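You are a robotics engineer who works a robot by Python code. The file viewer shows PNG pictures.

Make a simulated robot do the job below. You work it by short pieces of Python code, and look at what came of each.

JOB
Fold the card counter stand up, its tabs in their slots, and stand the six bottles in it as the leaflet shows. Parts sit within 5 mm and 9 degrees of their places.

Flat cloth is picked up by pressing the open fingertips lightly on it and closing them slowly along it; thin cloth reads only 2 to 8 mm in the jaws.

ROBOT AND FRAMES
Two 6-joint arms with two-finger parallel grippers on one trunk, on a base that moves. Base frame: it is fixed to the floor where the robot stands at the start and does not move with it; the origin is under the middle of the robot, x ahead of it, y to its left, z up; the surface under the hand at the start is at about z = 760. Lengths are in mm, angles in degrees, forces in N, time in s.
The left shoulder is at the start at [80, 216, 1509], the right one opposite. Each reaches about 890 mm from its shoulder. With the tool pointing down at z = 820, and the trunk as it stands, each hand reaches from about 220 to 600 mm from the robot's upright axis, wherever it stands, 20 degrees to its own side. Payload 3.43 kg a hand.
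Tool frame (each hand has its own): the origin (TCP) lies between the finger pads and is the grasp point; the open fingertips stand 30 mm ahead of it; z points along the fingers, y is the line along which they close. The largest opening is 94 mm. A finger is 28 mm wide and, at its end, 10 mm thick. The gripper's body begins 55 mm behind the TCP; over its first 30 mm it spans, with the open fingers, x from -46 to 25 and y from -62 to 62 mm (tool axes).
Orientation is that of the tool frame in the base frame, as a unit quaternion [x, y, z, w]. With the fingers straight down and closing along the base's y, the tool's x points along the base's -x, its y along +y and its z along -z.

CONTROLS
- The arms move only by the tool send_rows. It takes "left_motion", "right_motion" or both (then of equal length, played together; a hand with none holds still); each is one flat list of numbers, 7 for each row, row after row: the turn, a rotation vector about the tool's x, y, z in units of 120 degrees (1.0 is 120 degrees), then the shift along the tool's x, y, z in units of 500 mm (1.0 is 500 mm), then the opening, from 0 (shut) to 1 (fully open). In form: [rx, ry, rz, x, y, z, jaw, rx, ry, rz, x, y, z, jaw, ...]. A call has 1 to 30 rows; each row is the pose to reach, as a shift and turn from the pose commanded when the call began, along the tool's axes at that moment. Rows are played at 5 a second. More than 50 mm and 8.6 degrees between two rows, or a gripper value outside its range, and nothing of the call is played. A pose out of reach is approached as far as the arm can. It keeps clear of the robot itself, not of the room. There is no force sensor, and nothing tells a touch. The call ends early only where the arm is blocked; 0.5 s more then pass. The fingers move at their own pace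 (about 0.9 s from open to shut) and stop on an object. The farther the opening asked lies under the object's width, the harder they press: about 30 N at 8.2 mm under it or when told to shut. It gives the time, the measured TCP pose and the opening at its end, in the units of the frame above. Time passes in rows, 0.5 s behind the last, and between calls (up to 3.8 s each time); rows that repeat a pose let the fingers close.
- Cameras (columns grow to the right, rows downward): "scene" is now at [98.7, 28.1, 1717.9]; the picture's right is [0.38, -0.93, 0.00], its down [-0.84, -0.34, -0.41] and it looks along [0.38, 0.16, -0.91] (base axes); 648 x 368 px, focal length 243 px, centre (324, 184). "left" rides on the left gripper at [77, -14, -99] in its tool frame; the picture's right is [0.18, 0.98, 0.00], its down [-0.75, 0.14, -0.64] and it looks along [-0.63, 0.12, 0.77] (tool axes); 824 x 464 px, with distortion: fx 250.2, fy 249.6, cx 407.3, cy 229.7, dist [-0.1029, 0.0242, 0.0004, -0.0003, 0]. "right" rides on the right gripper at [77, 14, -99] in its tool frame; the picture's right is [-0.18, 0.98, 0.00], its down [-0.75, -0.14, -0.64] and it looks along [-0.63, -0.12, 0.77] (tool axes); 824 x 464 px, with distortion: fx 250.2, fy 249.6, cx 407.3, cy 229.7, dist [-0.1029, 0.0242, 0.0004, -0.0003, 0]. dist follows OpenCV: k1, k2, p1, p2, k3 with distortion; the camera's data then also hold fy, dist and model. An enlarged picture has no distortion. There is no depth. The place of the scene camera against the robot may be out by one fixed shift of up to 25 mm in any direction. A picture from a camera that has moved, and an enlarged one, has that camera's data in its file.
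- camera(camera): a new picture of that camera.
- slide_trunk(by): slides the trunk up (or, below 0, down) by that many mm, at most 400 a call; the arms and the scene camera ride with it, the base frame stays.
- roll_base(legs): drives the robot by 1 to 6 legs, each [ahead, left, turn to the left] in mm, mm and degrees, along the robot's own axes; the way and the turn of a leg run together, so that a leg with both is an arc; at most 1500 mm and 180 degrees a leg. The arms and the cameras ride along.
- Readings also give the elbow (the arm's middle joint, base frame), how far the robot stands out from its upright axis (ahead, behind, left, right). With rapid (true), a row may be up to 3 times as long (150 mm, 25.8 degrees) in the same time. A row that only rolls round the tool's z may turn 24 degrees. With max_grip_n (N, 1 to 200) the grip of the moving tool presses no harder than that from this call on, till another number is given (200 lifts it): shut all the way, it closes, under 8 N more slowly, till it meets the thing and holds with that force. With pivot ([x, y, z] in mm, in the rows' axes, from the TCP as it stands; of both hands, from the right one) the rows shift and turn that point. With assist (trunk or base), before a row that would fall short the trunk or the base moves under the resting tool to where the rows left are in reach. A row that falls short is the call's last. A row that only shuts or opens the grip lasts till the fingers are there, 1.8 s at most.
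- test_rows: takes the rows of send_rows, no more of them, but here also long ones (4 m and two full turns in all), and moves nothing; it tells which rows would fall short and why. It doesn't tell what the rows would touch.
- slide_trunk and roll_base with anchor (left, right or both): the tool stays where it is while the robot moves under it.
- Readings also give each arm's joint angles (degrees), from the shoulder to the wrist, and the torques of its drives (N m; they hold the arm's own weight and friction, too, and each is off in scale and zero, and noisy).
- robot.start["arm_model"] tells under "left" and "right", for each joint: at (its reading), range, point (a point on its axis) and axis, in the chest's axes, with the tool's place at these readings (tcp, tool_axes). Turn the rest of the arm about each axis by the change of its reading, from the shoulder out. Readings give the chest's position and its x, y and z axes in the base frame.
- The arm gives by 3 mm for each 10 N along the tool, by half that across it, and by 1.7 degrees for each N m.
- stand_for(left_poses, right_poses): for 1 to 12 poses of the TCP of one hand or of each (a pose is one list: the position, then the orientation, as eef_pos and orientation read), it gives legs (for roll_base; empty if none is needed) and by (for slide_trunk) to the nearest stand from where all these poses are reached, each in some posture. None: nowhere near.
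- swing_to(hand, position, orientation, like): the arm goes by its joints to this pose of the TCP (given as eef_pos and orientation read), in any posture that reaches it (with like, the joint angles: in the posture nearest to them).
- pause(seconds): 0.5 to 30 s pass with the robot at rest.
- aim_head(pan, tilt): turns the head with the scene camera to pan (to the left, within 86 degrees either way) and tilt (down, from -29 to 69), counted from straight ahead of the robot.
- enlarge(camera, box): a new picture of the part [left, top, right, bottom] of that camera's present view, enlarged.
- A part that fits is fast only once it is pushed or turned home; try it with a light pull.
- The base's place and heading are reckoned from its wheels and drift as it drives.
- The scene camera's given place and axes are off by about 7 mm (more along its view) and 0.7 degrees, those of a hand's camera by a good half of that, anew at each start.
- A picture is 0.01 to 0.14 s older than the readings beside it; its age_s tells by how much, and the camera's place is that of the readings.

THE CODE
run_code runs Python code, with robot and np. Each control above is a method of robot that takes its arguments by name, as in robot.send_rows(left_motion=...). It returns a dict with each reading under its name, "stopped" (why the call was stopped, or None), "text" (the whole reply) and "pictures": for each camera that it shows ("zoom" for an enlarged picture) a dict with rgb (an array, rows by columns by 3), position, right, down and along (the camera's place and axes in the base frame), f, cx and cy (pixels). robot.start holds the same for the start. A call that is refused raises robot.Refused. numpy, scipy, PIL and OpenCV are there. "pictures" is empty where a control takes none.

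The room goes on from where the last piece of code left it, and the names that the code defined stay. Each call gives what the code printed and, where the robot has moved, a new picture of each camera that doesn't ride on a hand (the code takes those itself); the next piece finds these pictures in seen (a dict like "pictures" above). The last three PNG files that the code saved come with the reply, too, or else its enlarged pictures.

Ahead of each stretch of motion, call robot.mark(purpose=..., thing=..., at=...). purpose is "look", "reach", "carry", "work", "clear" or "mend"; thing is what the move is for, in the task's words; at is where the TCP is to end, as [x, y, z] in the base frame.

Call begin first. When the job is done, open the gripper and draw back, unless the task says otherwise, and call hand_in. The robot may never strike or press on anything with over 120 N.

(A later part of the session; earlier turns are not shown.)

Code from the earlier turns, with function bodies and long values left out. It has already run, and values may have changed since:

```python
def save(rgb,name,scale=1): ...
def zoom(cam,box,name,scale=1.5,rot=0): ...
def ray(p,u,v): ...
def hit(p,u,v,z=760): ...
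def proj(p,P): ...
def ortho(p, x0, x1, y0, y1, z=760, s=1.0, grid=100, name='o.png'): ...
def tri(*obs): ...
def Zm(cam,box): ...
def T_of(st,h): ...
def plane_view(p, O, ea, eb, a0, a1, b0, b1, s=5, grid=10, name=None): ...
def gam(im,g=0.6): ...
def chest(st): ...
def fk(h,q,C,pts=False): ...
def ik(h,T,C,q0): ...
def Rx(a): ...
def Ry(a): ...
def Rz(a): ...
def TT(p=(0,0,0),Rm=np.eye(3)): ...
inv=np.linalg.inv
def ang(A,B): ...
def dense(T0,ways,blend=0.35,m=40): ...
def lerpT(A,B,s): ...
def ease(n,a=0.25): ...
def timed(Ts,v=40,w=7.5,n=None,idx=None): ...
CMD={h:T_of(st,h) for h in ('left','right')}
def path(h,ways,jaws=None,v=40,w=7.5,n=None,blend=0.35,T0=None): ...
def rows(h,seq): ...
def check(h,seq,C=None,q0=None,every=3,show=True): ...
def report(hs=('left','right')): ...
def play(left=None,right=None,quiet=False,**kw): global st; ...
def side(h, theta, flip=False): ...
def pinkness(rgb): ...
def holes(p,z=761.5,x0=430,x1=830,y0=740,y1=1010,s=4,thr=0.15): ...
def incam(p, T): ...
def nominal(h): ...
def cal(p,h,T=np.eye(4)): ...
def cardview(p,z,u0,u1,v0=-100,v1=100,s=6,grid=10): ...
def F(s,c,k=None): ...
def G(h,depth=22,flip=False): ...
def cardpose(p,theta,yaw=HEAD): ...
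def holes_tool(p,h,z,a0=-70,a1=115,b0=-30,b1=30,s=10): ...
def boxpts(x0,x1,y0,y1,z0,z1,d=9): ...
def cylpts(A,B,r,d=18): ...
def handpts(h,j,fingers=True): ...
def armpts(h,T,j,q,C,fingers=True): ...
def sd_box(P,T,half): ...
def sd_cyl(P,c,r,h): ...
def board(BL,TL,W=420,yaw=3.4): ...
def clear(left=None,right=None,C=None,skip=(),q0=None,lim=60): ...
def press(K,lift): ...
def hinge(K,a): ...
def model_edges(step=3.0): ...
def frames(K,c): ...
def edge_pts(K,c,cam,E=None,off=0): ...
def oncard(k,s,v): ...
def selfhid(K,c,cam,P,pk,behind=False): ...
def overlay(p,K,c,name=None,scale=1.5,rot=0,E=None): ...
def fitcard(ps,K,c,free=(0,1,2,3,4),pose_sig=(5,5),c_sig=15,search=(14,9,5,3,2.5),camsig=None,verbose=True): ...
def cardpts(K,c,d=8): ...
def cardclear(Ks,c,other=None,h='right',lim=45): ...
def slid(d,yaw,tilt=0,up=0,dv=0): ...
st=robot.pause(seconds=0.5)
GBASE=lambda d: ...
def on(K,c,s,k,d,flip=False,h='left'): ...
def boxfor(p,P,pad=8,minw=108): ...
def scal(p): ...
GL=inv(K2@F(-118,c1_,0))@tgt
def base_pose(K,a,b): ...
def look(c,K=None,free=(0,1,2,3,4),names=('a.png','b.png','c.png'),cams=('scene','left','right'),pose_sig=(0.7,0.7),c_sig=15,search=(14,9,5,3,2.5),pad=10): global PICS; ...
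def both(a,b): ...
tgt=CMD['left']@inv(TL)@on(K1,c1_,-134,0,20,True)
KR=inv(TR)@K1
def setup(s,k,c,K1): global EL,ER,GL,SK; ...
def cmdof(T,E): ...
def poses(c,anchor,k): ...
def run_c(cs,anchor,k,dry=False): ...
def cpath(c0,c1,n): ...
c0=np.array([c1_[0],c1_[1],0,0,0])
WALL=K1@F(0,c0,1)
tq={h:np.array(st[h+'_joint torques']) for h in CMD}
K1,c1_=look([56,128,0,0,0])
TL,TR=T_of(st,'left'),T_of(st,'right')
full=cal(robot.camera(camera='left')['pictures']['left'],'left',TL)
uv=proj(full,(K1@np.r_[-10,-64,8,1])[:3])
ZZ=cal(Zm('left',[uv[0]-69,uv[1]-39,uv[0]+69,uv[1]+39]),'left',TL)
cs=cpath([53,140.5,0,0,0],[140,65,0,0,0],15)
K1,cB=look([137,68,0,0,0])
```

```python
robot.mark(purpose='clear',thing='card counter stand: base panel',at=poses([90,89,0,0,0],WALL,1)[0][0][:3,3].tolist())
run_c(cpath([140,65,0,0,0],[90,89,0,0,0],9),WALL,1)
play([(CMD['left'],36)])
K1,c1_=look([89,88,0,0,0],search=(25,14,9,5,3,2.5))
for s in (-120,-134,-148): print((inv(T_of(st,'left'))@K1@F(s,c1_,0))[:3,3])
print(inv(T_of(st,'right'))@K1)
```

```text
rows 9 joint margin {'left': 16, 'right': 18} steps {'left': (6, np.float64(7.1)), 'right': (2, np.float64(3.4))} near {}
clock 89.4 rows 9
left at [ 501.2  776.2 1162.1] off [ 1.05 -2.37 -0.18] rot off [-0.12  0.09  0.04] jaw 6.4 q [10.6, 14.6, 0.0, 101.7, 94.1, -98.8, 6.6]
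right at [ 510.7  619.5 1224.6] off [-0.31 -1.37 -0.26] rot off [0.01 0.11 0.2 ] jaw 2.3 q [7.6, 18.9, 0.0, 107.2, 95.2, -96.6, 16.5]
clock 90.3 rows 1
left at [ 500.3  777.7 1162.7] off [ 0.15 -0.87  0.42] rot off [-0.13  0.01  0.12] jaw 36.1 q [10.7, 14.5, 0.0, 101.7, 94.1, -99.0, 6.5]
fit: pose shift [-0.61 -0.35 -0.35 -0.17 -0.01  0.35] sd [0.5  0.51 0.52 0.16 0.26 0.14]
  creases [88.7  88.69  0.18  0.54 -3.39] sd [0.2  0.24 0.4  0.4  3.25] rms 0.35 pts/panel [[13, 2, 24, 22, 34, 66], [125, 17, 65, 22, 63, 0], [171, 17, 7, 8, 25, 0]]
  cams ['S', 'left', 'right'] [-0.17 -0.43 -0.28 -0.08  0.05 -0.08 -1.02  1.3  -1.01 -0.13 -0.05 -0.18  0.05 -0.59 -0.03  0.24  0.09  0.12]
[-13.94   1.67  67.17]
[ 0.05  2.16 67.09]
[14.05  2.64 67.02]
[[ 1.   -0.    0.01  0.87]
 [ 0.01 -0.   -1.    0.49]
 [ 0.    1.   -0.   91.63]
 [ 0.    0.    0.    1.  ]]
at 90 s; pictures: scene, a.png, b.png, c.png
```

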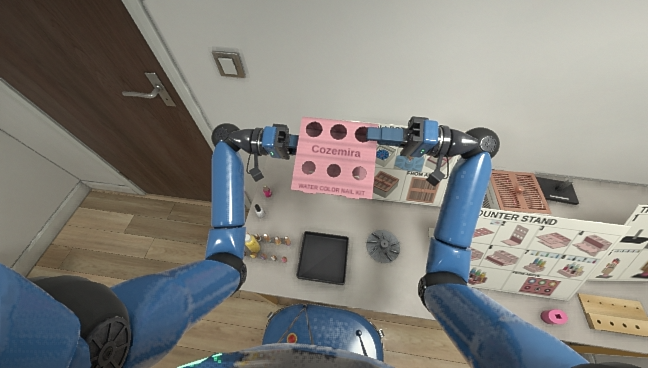

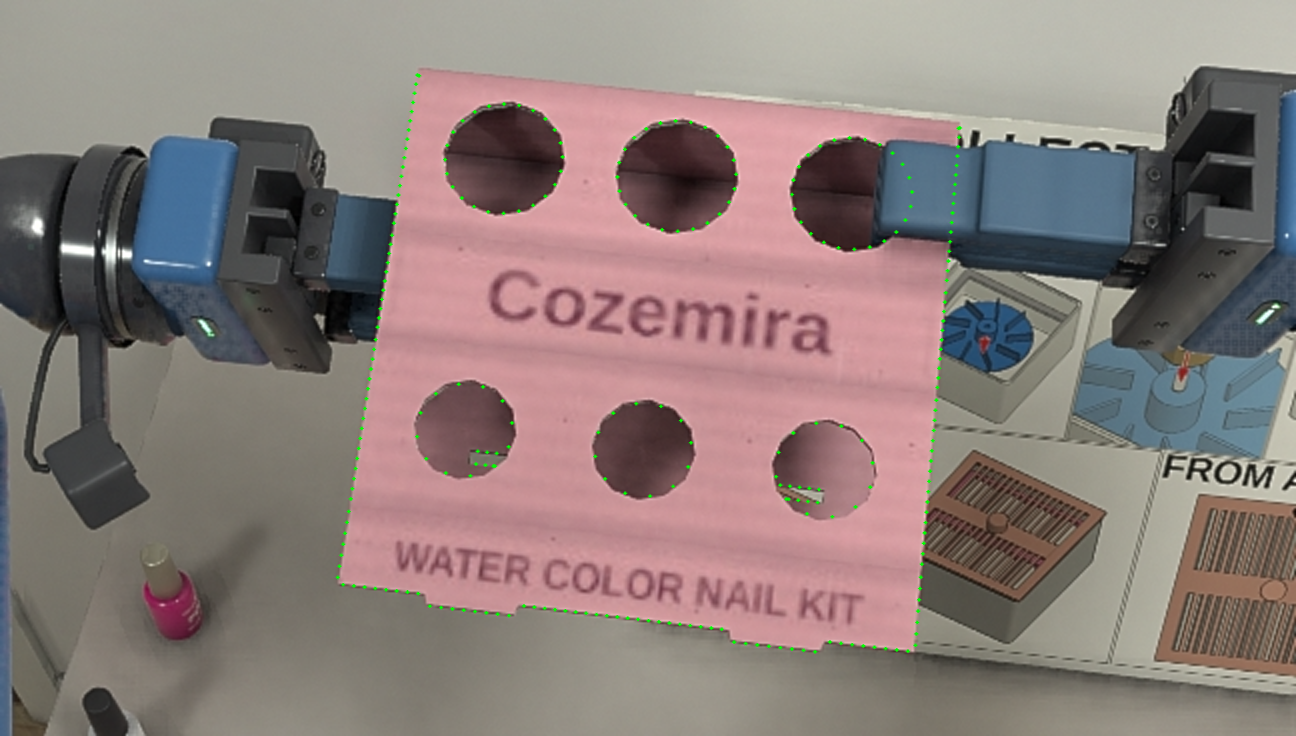

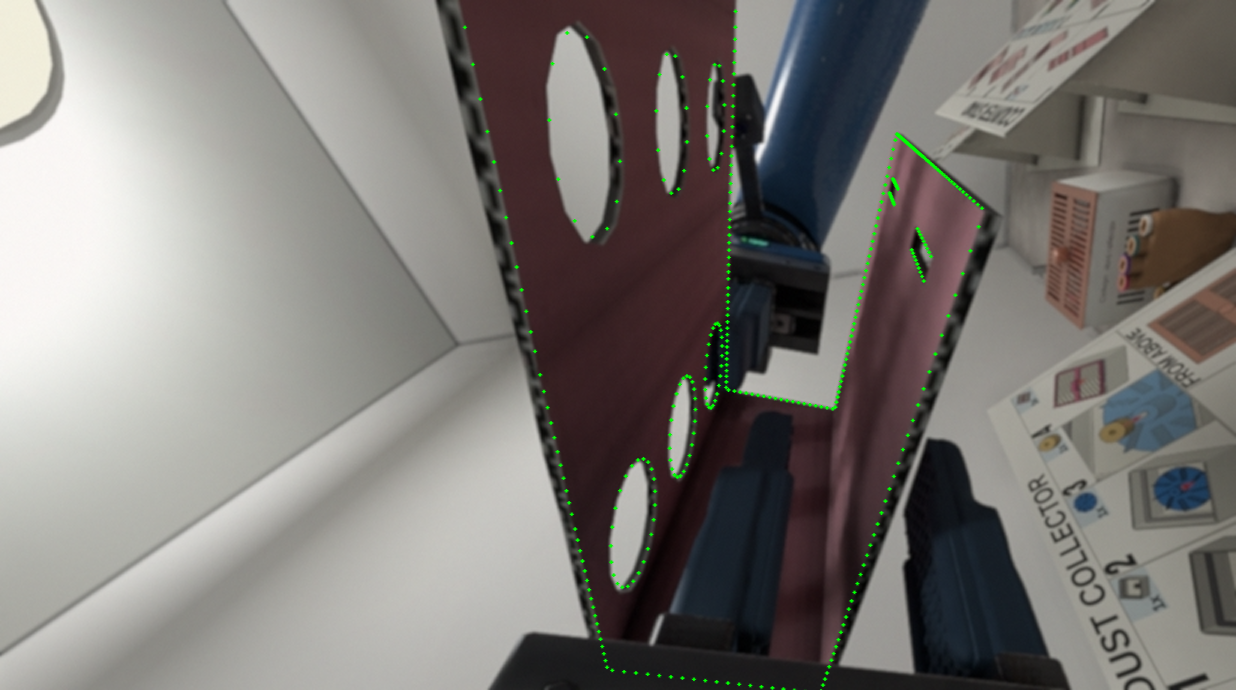

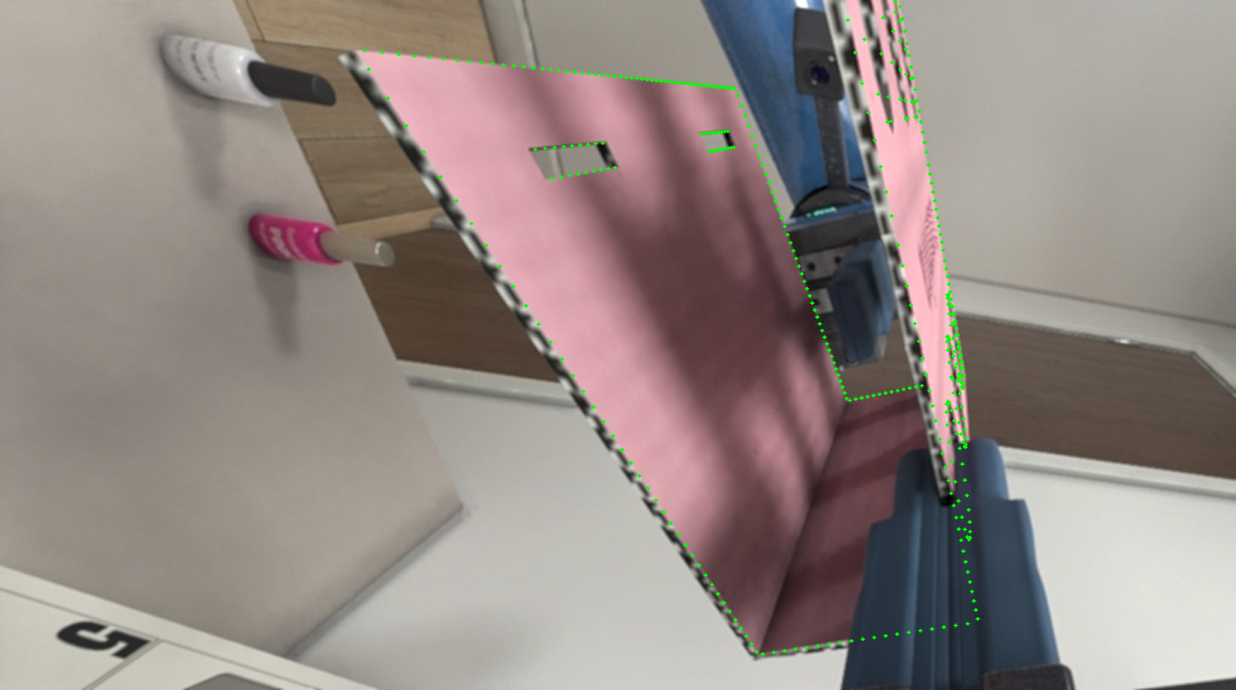

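```python
KR=inv(T_of(st,'right'))@K1; TL=T_of(st,'left'); c0=np.array([c1_[0],c1_[1],0.2,0.3,0])
tgt=CMD['left']@inv(TL)@on(K1,c0,101.5,4,45)
w1=CMD['left']@TT([0,0,-72]); w2=tgt@TT([0,0,-97])
sl=path('left',[w1,w2,tgt],[34,34,22],v=30,blend=[18,18])
clear(sl,None); print([d['hand'] for d in cardclear([CMD['right']@KR]*len(sl),c0,sl,'left')])
robot.mark(purpose='reach',thing='card counter stand: lower shelf panel',at=tgt[:3,3].tolist())
play(sl+[(tgt,0)]*3)
K1,c1_=look(c0)
print(inv(T_of(st,'left'))@K1@F(101.5,c1_,4)); print(inv(T_of(st,'right'))@K1)
```

```text
rows 12 joint margin {'left': 6, 'right': 18} steps {'left': (27, np.float64(0.1)), 'right': (0, np.float64(0.0))} near {}
[15, 15, 15, 23, 22, 22, 23, 16, 14, 12, 11, 9]
clock 94.1 rows 15
left at [ 403.4  746.  1190.6] off [-0.82  1.25 -0.08] rot off [0.24 0.22 0.03] jaw 6.6 q [9.2, 1.9, 0.0, 124.0, 94.7, -97.4, 16.4]
fit: pose shift [-0.29  0.32 -0.05 -0.04  0.44  0.18] sd [0.54 0.54 0.54 0.17 0.32 0.15]
  creases [88.82 88.03  0.56 -0.25  0.88] sd [0.33 0.41 0.67 0.66 0.67] rms 0.29 pts/panel [[8, 2, 23, 22, 24, 65], [105, 0, 0, 0, 25, 56], [172, 19, 6, 8, 22, 0]]
  cams ['S', 'left', 'right'] [-0.8   0.09 -0.57  0.   -0.   -0.2  -0.58 -0.28 -0.16 -0.31 -0.08 -0.1   0.24 -0.43 -0.05  0.36  0.17  0.01]
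[[ 1.   -0.    0.01 -1.71]
 [-0.01  0.01  1.   -1.57]
 [-0.   -1.    0.01 41.52]
 [ 0.    0.    0.    1.  ]]
[[ 1.   -0.01  0.02  0.58]
 [ 0.02 -0.   -1.    0.54]
 [ 0.01  1.   -0.   91.95]
 [ 0.    0.    0.    1.  ]]
at 94 s; pictures: scene, a.png, b.png, c.png
```

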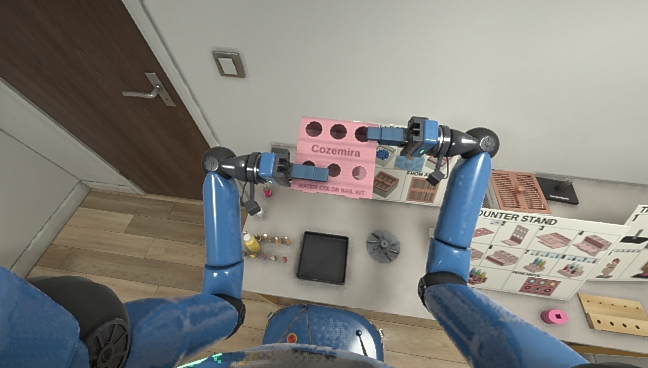

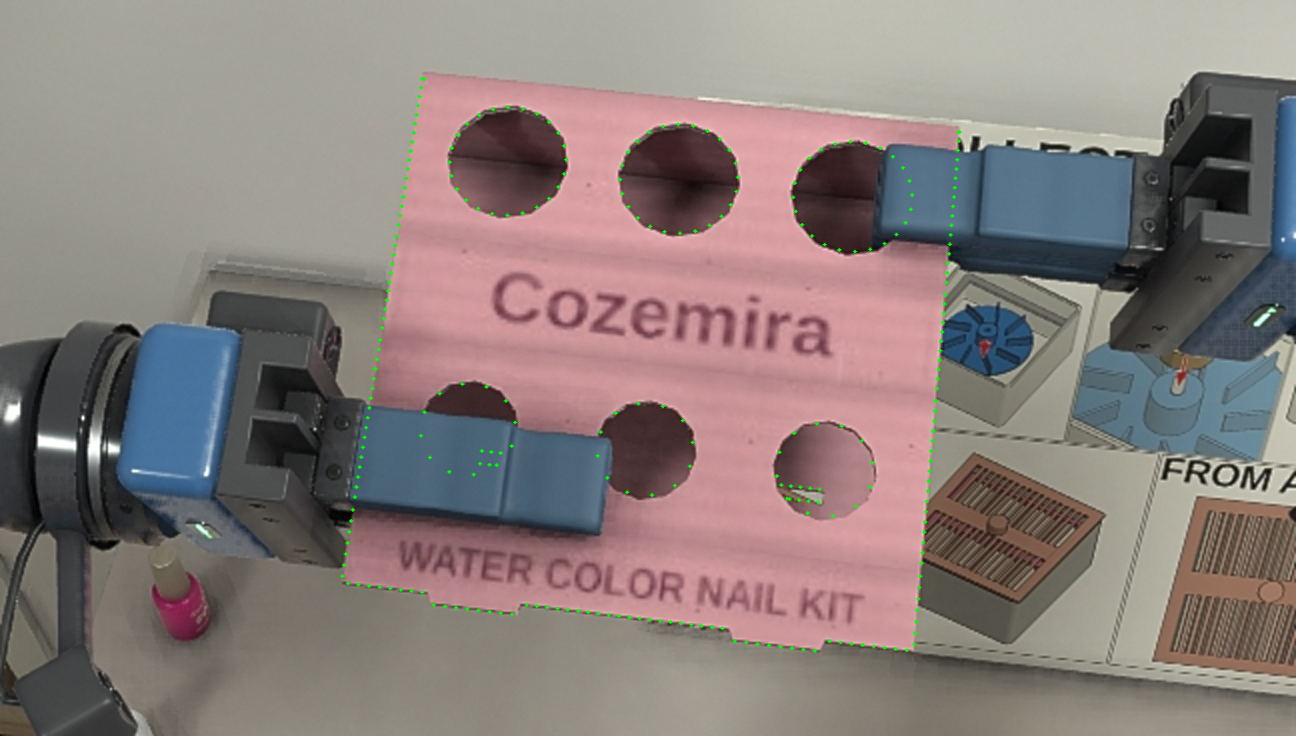

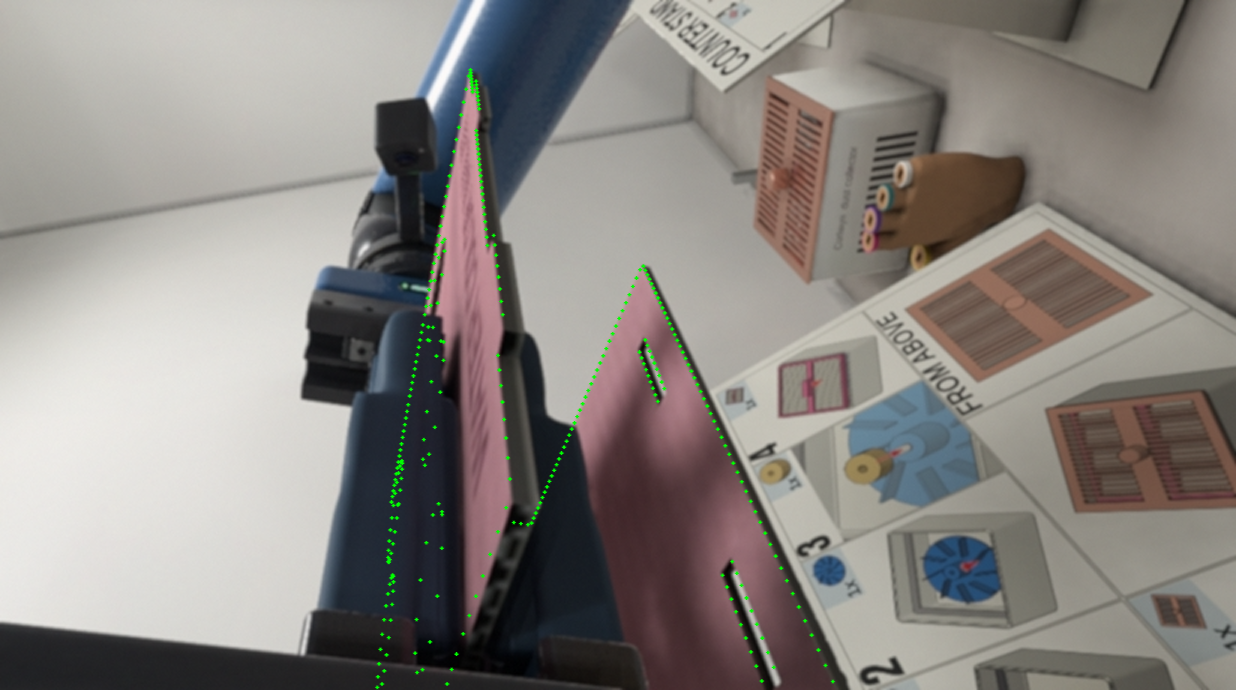

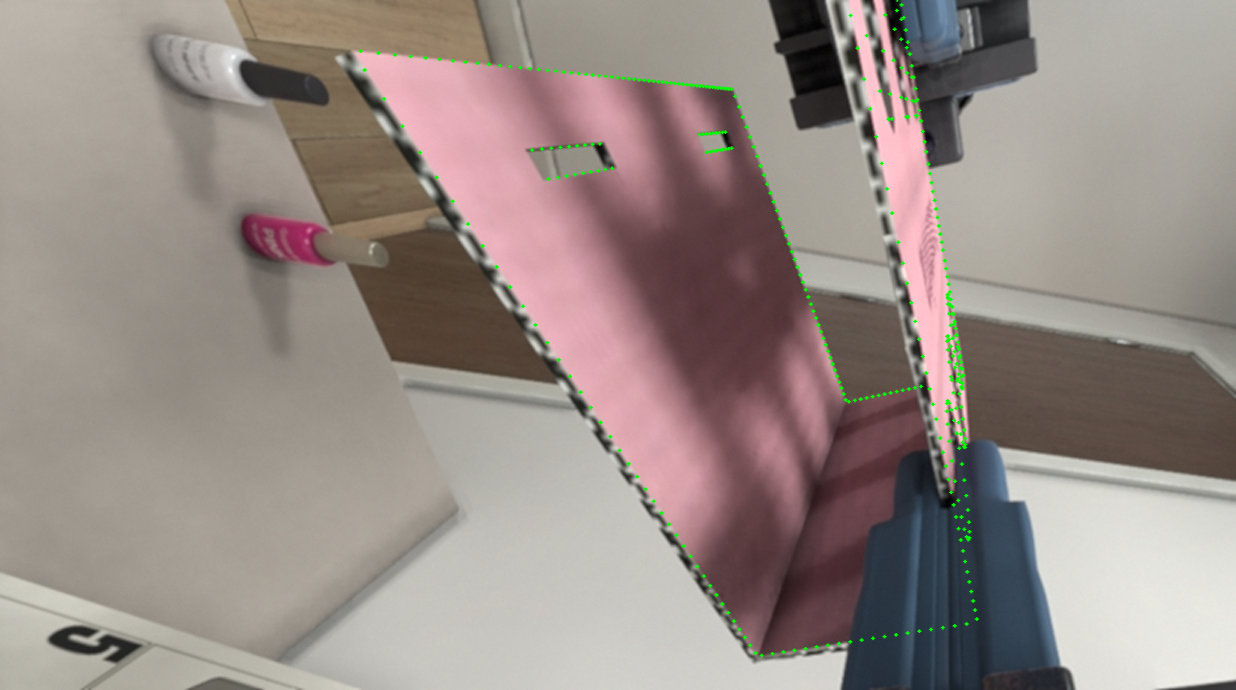

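```python
def setup2(s,k,c,K1,Gtrue):
    global GL,EL,ER,SK
    TR=T_of(st,'right'); SK=(s,k); GL=Gtrue; TLm=K1@F(s,c,k)@GL
    EL=(CMD['left'][:3,3]-TLm[:3,3],TLm[:3,:3].T@CMD['left'][:3,:3]); ER=(CMD['right'][:3,3]-TR[:3,3],TR[:3,:3].T@CMD['right'][:3,:3]); print('offsets',EL[0],ER[0])
KR=inv(T_of(st,'right'))@K1; c0=np.array([88.8,88.3,c1_[2],c1_[3],0])
setup2(103.2,4,c0,K1,G('left',44)); KA=K1.copy()
tq={h:np.array(st[h+'_joint torques']) for h in CMD}
cT=np.array([88.8,88.3,110,-108,0])
robot.mark(purpose='work',thing='card counter stand: fold the riser down and the lower shelf forward',at=poses([88.8,88.3,90,-88,0],KA,2)[0][0][:3,3].tolist())
run_c(cpath(c0,cT,14),KA,2); report(['right'])
for h in CMD: print(h,np.array(st[h+'_joint torques'])-tq[h])
K1,c1_=look([88.8,88.3,103,-101,0],pose_sig=(1.5,2),search=(20,14,9,5,3,2.5))
print(inv(T_of(st,'left'))@K1@F(103.2,c1_,4)); print(inv(T_of(st,'right'))@K1)
```

```text
offsets [ 1.23 -1.09 -1.2 ] [ 0.31  1.37 -0.24]
rows 14 joint margin {'left': 18, 'right': 18} steps {'left': (6, np.float64(0.2)), 'right': (0, np.float64(0.0))} near {}
clock 97.3 rows 14
left at [ 456.2  749.3 1172.2] off [-2.06  0.69 -2.19] rot off [ 0.1   0.26 -0.81] jaw 6.6 q [7.9, 8.6, 0.0, 112.1, 93.7, -97.3, 9.5]
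right at [ 512.6  619.1 1226.2] off [ 1.59 -1.77  1.34] rot off [ 0.34  0.12 -0.73] jaw 2.3 q [7.8, 18.7, 0.0, 107.5, 95.1, -96.0, 16.4]
right at [ 512.6  619.1 1226.2] off [ 1.59 -1.77  1.34] rot off [ 0.34  0.12 -0.73] jaw 2.3 q [7.8, 18.7, 0.0, 107.5, 95.1, -96.0, 16.4]
left [-0.12  4.17  0.06  0.61 -0.02  1.48  0.13]
right [-2.39 -1.46 -0.02 -0.37  0.28 -1.63  0.12]
fit: pose shift [ 0.91  0.38  0.03  0.15 -0.7   0.12] sd [0.71 0.69 0.71 0.17 0.37 0.16]
  creases [ 89.56  87.58 100.34 -98.19  -0.22] sd [0.26 0.37 0.49 0.5  0.62] rms 0.32 pts/panel [[38, 2, 24, 19, 23, 64], [80, 0, 0, 8, 25, 49], [71, 8, 6, 11, 21, 38]]
  cams ['S', 'left', 'right'] [ 0.11  0.68  0.49 -0.01  0.1  -0.11  0.09 -0.11  0.05 -0.12 -0.06 -0.16  0.28 -0.15  0.01  0.24 -0.13  0.26]
[[ 1.   -0.01 -0.01  0.04]
 [ 0.01  0.    1.   -1.01]
 [-0.01 -1.    0.   40.13]
 [ 0.    0.    0.    1.  ]]
[[ 1.   -0.01  0.    1.49]
 [ 0.   -0.   -1.    0.53]
 [ 0.01  1.   -0.   92.33]
 [ 0.    0.    0.    1.  ]]
at 97 s; pictures: scene, a.png, b.png, c.png
```

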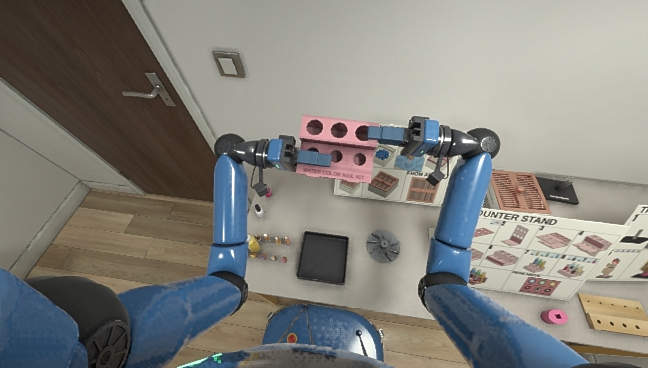

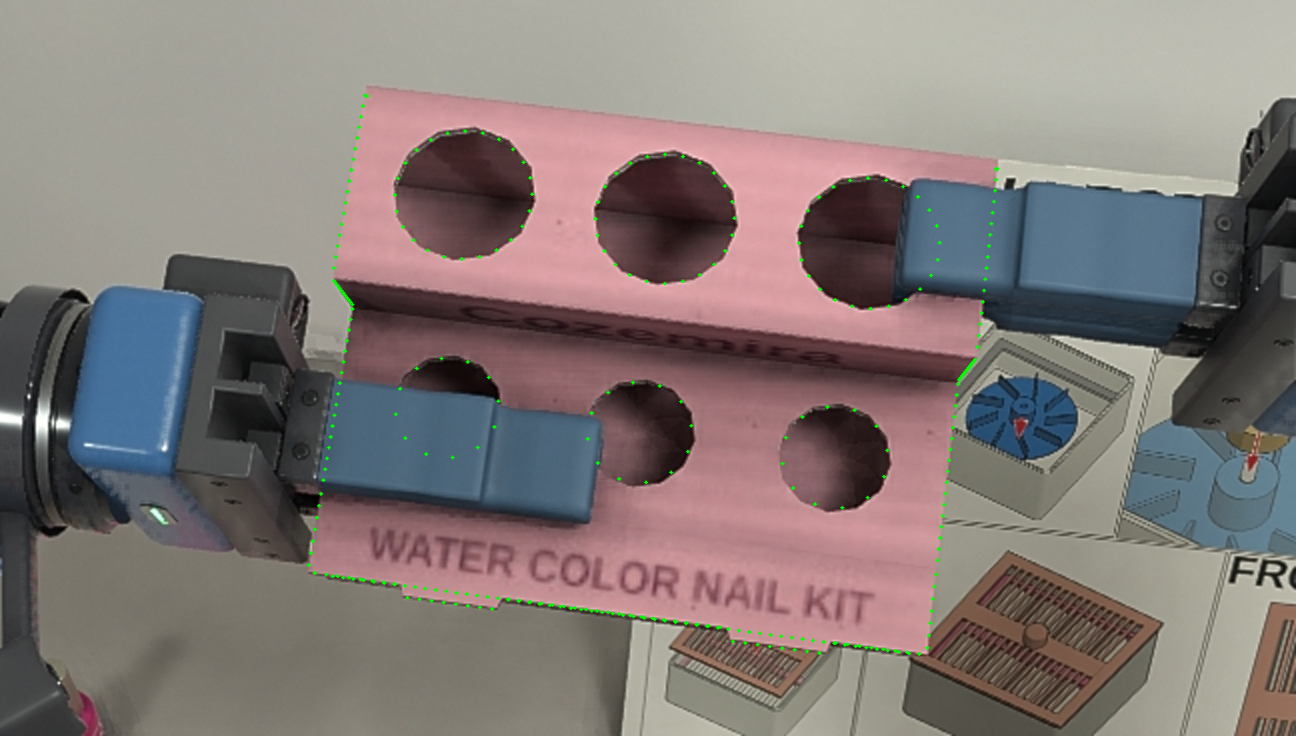

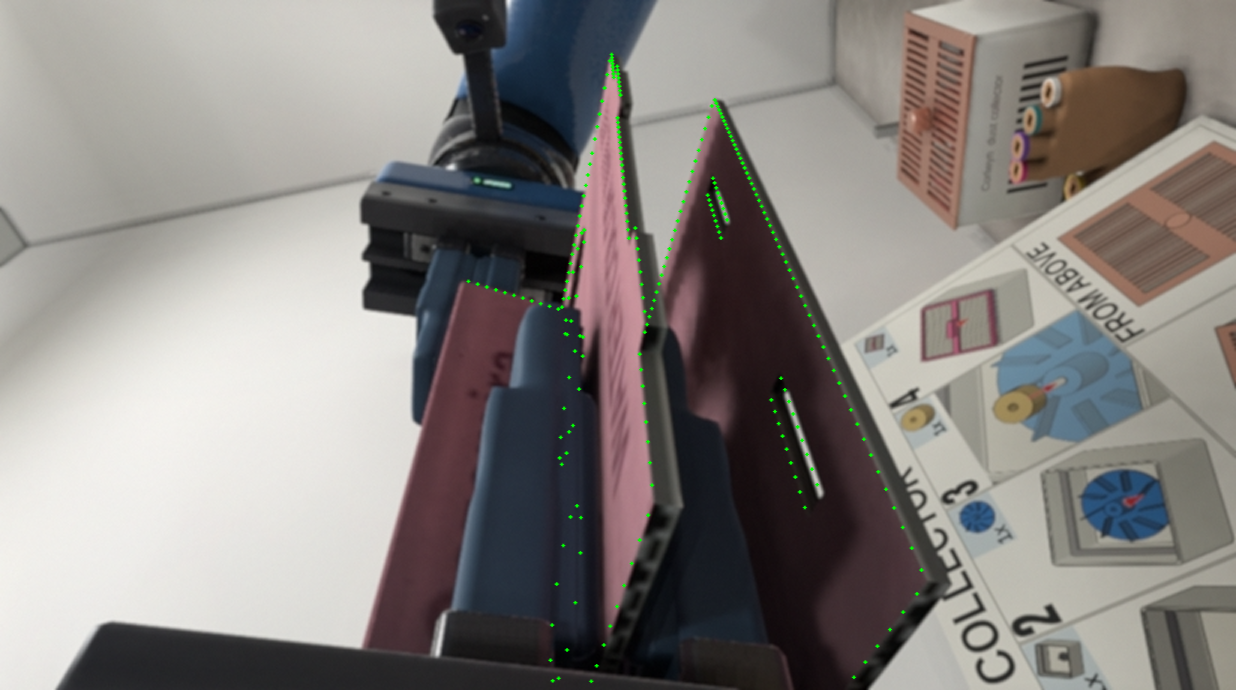

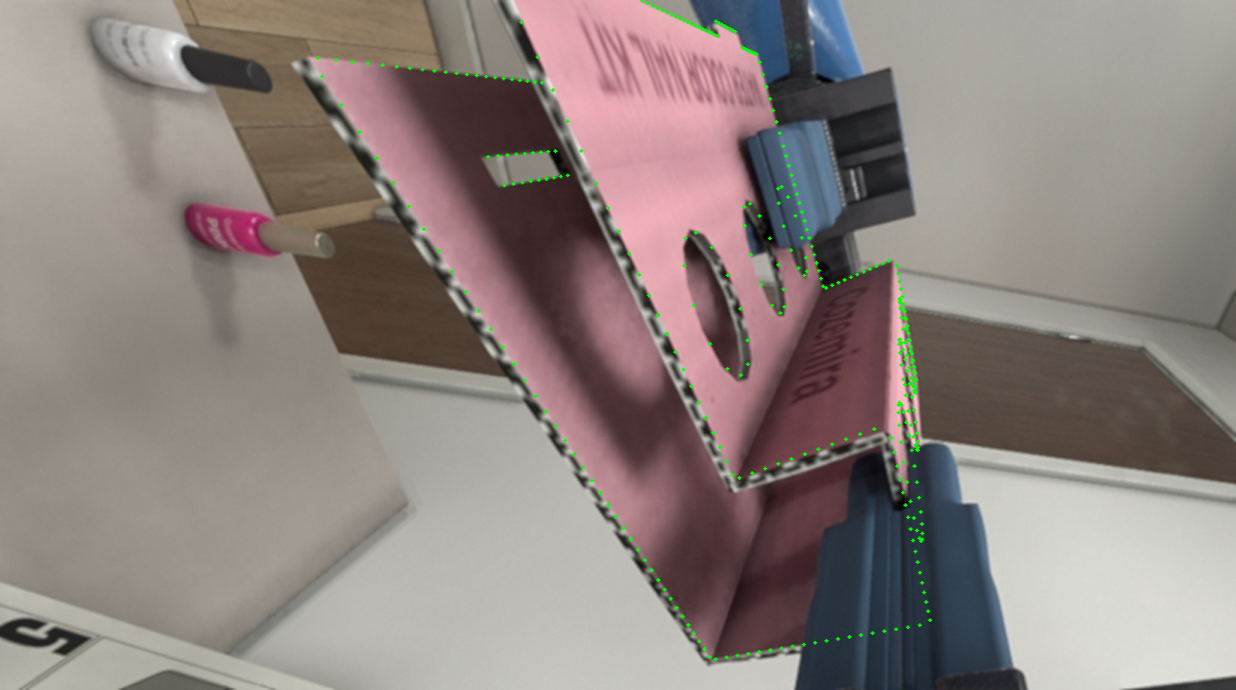

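```python
cU=np.array([88.8,88.3,150,-144,0])
run_c(cpath(cT,cU,6),KA,2); report(['right'])
for h in CMD: print(h,np.array(st[h+'_joint torques'])-tq[h])
K1,c1_=look([89,88,138,-132,0],pose_sig=(1.5,2),search=(20,14,9,5,3,2.5))
print(inv(T_of(st,'left'))@K1@F(103.2,c1_,4)); print(inv(T_of(st,'right'))@K1)
```

```text
rows 6 joint margin {'left': 19, 'right': 18} steps {'left': (5, np.float64(0.9)), 'right': (0, np.float64(0.0))} near {}
clock 99.0 rows 6
left at [ 468.5  749.7 1188.9] off [-2.92  0.27 -2.86] rot off [ 0.99  0.57 -0.48] jaw 6.6 q [7.7, 11.5, 0.0, 111.8, 93.1, -97.2, 8.3]
right at [ 512.4  619.2 1226.5] off [ 1.39 -1.67  1.64] rot off [ 0.6   0.13 -0.35] jaw 2.3 q [7.8, 18.8, 0.0, 107.4, 95.5, -95.9, 16.6]
right at [ 512.4  619.2 1226.5] off [ 1.39 -1.67  1.64] rot off [ 0.6   0.13 -0.35] jaw 2.3 q [7.8, 18.8, 0.0, 107.4, 95.5, -95.9, 16.6]
left [-0.33  6.13  0.05  1.55  1.25  1.73 -0.02]
right [-2.1  -2.93 -0.01 -1.19 -0.88 -1.72 -0.01]
fit: pose shift [ 0.51  0.19 -1.51 -0.9  -1.05  0.19] sd [0.68 0.67 0.71 0.17 0.37 0.15]
  creases [  89.32   88.58  134.48 -129.28    0.18] sd [0.26 0.3  0.49 0.52 0.7 ] rms 0.32 pts/panel [[98, 2, 24, 2, 13, 16], [134, 0, 0, 9, 21, 51], [116, 9, 7, 4, 14, 50]]
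  cams ['S', 'left', 'right'] [ 0.23  0.74 -0.07 -0.06  0.06 -0.1   0.43 -0.02 -0.73 -0.07  0.07  0.13 -0.03 -0.15  0.18  0.5   0.09  0.2 ]
[[ 1.   -0.   -0.   -0.72]
 [ 0.   -0.01  1.    0.76]
 [-0.   -1.   -0.01 39.62]
 [ 0.    0.    0.    1.  ]]
[[ 1.   -0.01 -0.    1.07]
 [-0.    0.02 -1.    2.06]
 [ 0.01  1.    0.02 92.14]
 [ 0.    0.    0.    1.  ]]
at 99 s; pictures: scene, a.png, b.png, c.png
```

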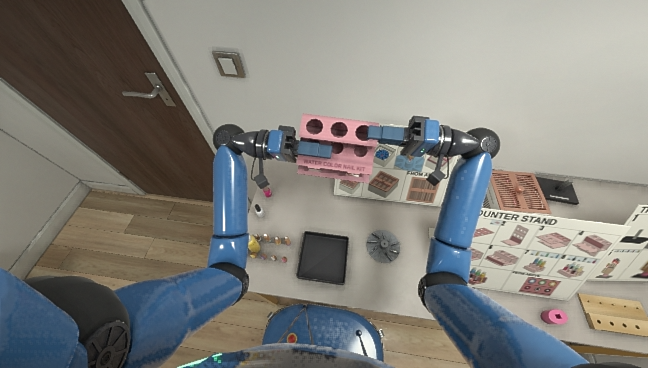

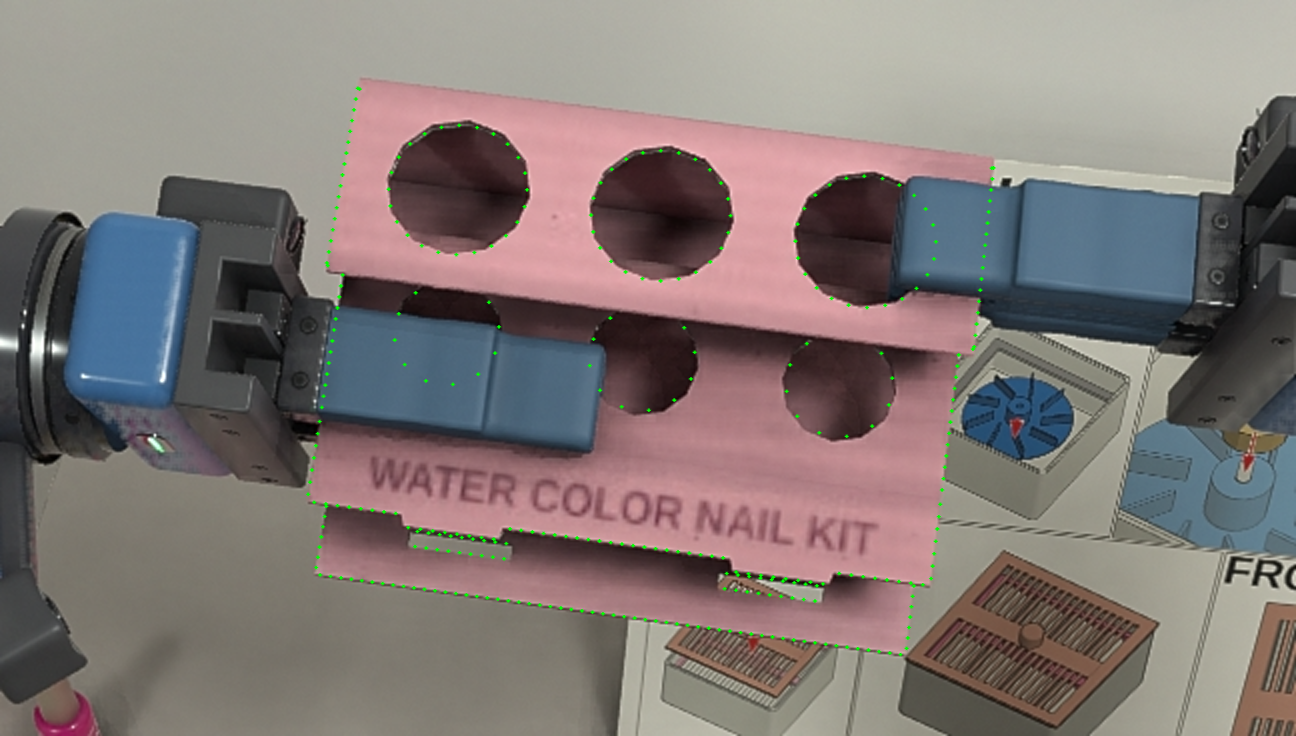

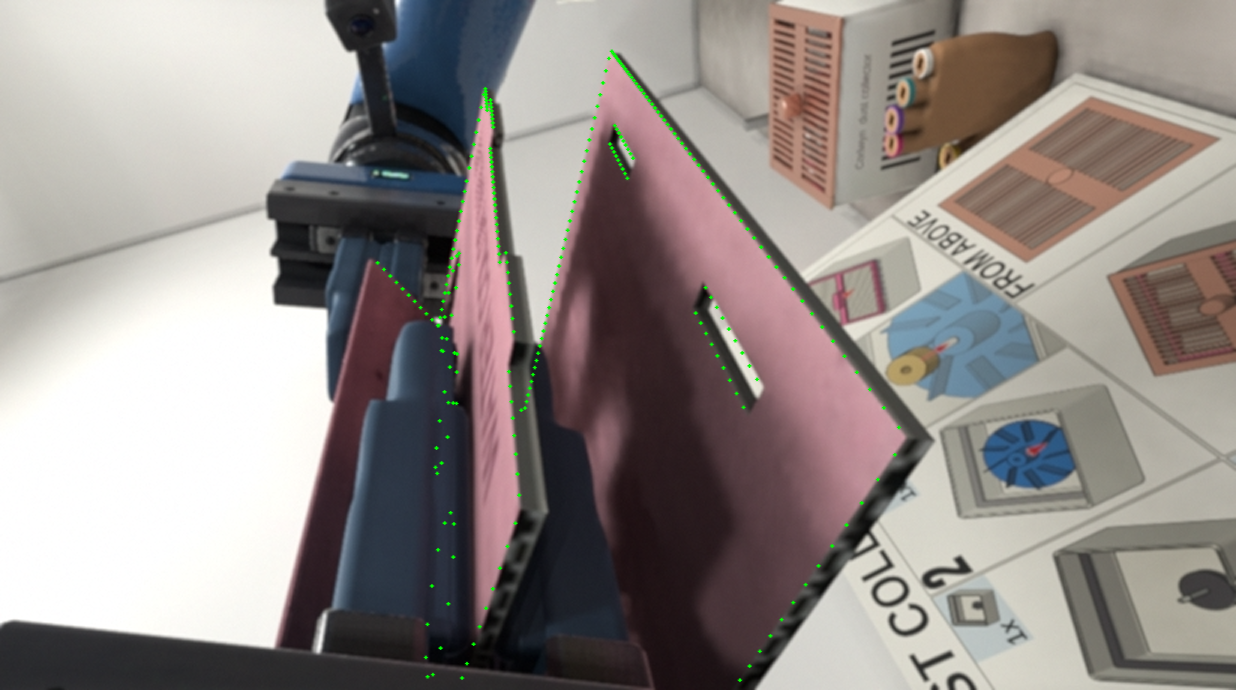

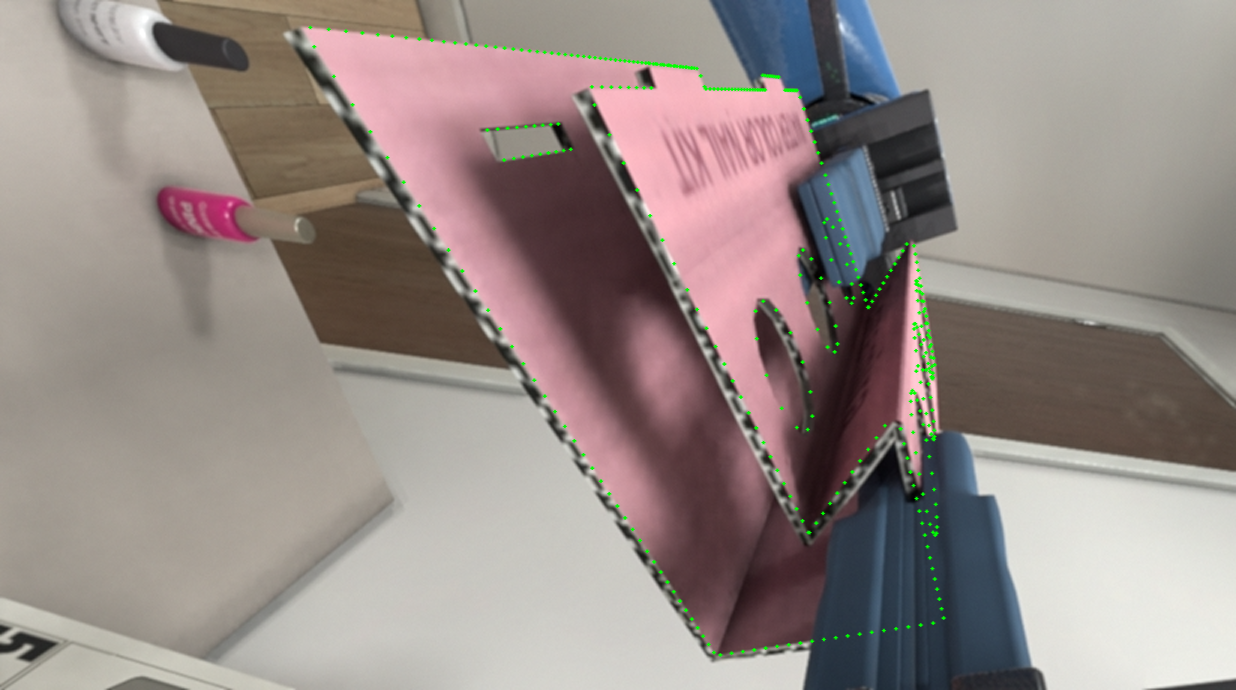

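```python
cV=np.array([88.8,88.3,156.5,-150,0])
run_c(cpath(cU,cV,2),KA,2)
for h in CMD: print(h,np.array(st[h+'_joint torques'])-tq[h])
K1,cP=look([89,88,139,-133,0],K=K1,pose_sig=(1.5,2),names=(None,None,None))
print(inv(T_of(st,'right'))@K1)
cW=np.array([88.8,88.3,90,-86,0])
robot.mark(purpose='clear',thing='card counter stand: lower shelf panel',at=poses(cW,KA,2)[0][0][:3,3].tolist())
run_c(cpath(cV,cW,7),KA,2)
play([(CMD['left'],17)])
K1,c1_=look([89,88,90,-86,0],pose_sig=(1.5,2),search=(20,14,9,5,3,2.5))
print(inv(T_of(st,'left'))@K1@F(103.2,c1_,4)); print(inv(T_of(st,'right'))@K1)
```

```text
rows 2 joint margin {'left': 19, 'right': 18} steps {'left': (2, np.float64(0.3)), 'right': (0, np.float64(0.0))} near {}
clock 99.7 rows 2
left at [ 470.5  749.3 1191. ] off [-1.6  -0.16 -4.27] rot off [ 1.1   0.57 -0.28] jaw 6.6 q [7.7, 11.8, 0.0, 112.0, 93.0, -97.1, 8.4]
right at [ 512.4  619.3 1226.6] off [ 1.39 -1.57  1.74] rot off [ 0.68  0.15 -0.34] jaw 2.5 q [7.8, 18.8, 0.0, 107.4, 95.6, -96.0, 16.6]
left [-0.22  6.82  0.09  2.04  1.5   1.98 -0.04]
right [-1.79 -2.89 -0.03 -1.53 -0.98 -1.76  0.  ]
fit: pose shift [-0.49 -0.19 -0.43 -0.16  0.55 -0.05] sd [0.69 0.67 0.71 0.17 0.37 0.15]
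  creases [  88.92   88.41  138.64 -132.4     0.19] sd [0.28 0.3  0.56 0.54 0.75] rms 0.30 pts/panel [[101, 2, 24, 2, 12, 16], [135, 0, 0, 9, 19, 50], [126, 9, 9, 2, 12, 43]]
  cams ['S', 'left', 'right'] [ 0.15  0.76 -0.48 -0.09  0.02 -0.12 -0.23  0.52 -0.3  -0.11  0.08  0.02  0.06 -0.55  0.12  0.41 -0.05  0.21]
[[ 1.   -0.01  0.01  0.65]
 [ 0.01  0.02 -1.    2.28]
 [ 0.01  1.    0.02 91.84]
 [ 0.    0.    0.    1.  ]]
rows 7 joint margin {'left': 18, 'right': 18} steps {'left': (7, np.float64(0.5)), 'right': (0, np.float64(0.0))} near {}
clock 101.6 rows 7
left at [ 446.1  748.6 1165.9] off [-2.34  0.63 -1.38] rot off [-0.12 -0.15  0.07] jaw 6.6 q [8.2, 6.3, 0.0, 113.6, 93.6, -96.6, 6.4]
right at [ 510.7  620.8 1225.7] off [-0.31 -0.07  0.84] rot off [-0.17  0.1   0.33] jaw 2.3 q [7.7, 19.0, 0.0, 107.2, 95.2, -96.9, 16.7]
clock 102.3 rows 1
left at [ 447.6  745.7 1166.6] off [-0.84 -2.27 -0.68] rot off [-0.12 -0.15  0.07] jaw 17.0 q [8.0, 6.3, 0.0, 113.5, 93.5, -96.5, 6.3]
fit: pose shift [ 0.49 -0.57  0.21  0.08 -0.57  0.21] sd [0.78 0.7  0.73 0.17 0.37 0.17]
  creases [ 89.26  88.06  88.78 -84.39  -0.46] sd [0.31 0.39 0.58 0.62 0.61] rms 0.31 pts/panel [[0, 2, 24, 22, 24, 65], [56, 0, 0, 5, 31, 49], [64, 8, 6, 11, 25, 15]]
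  cams ['S', 'left', 'right'] [-0.56  0.29  0.35 -0.03  0.02 -0.05 -0.05  1.14 -0.07 -0.13 -0.04 -0.02  0.3  -0.92  0.17  0.14  0.06  0.23]
[[ 1.   -0.01 -0.   -0.11]
 [ 0.    0.    1.   -1.15]
 [-0.01 -1.    0.   36.7 ]
 [ 0.    0.    0.    1.  ]]
[[ 1.   -0.01  0.01  1.08]
 [ 0.01 -0.   -1.    0.33]
 [ 0.01  1.   -0.   91.39]
 [ 0.    0.    0.    1.  ]]
at 102 s; pictures: scene, a.png, b.png, c.png
```

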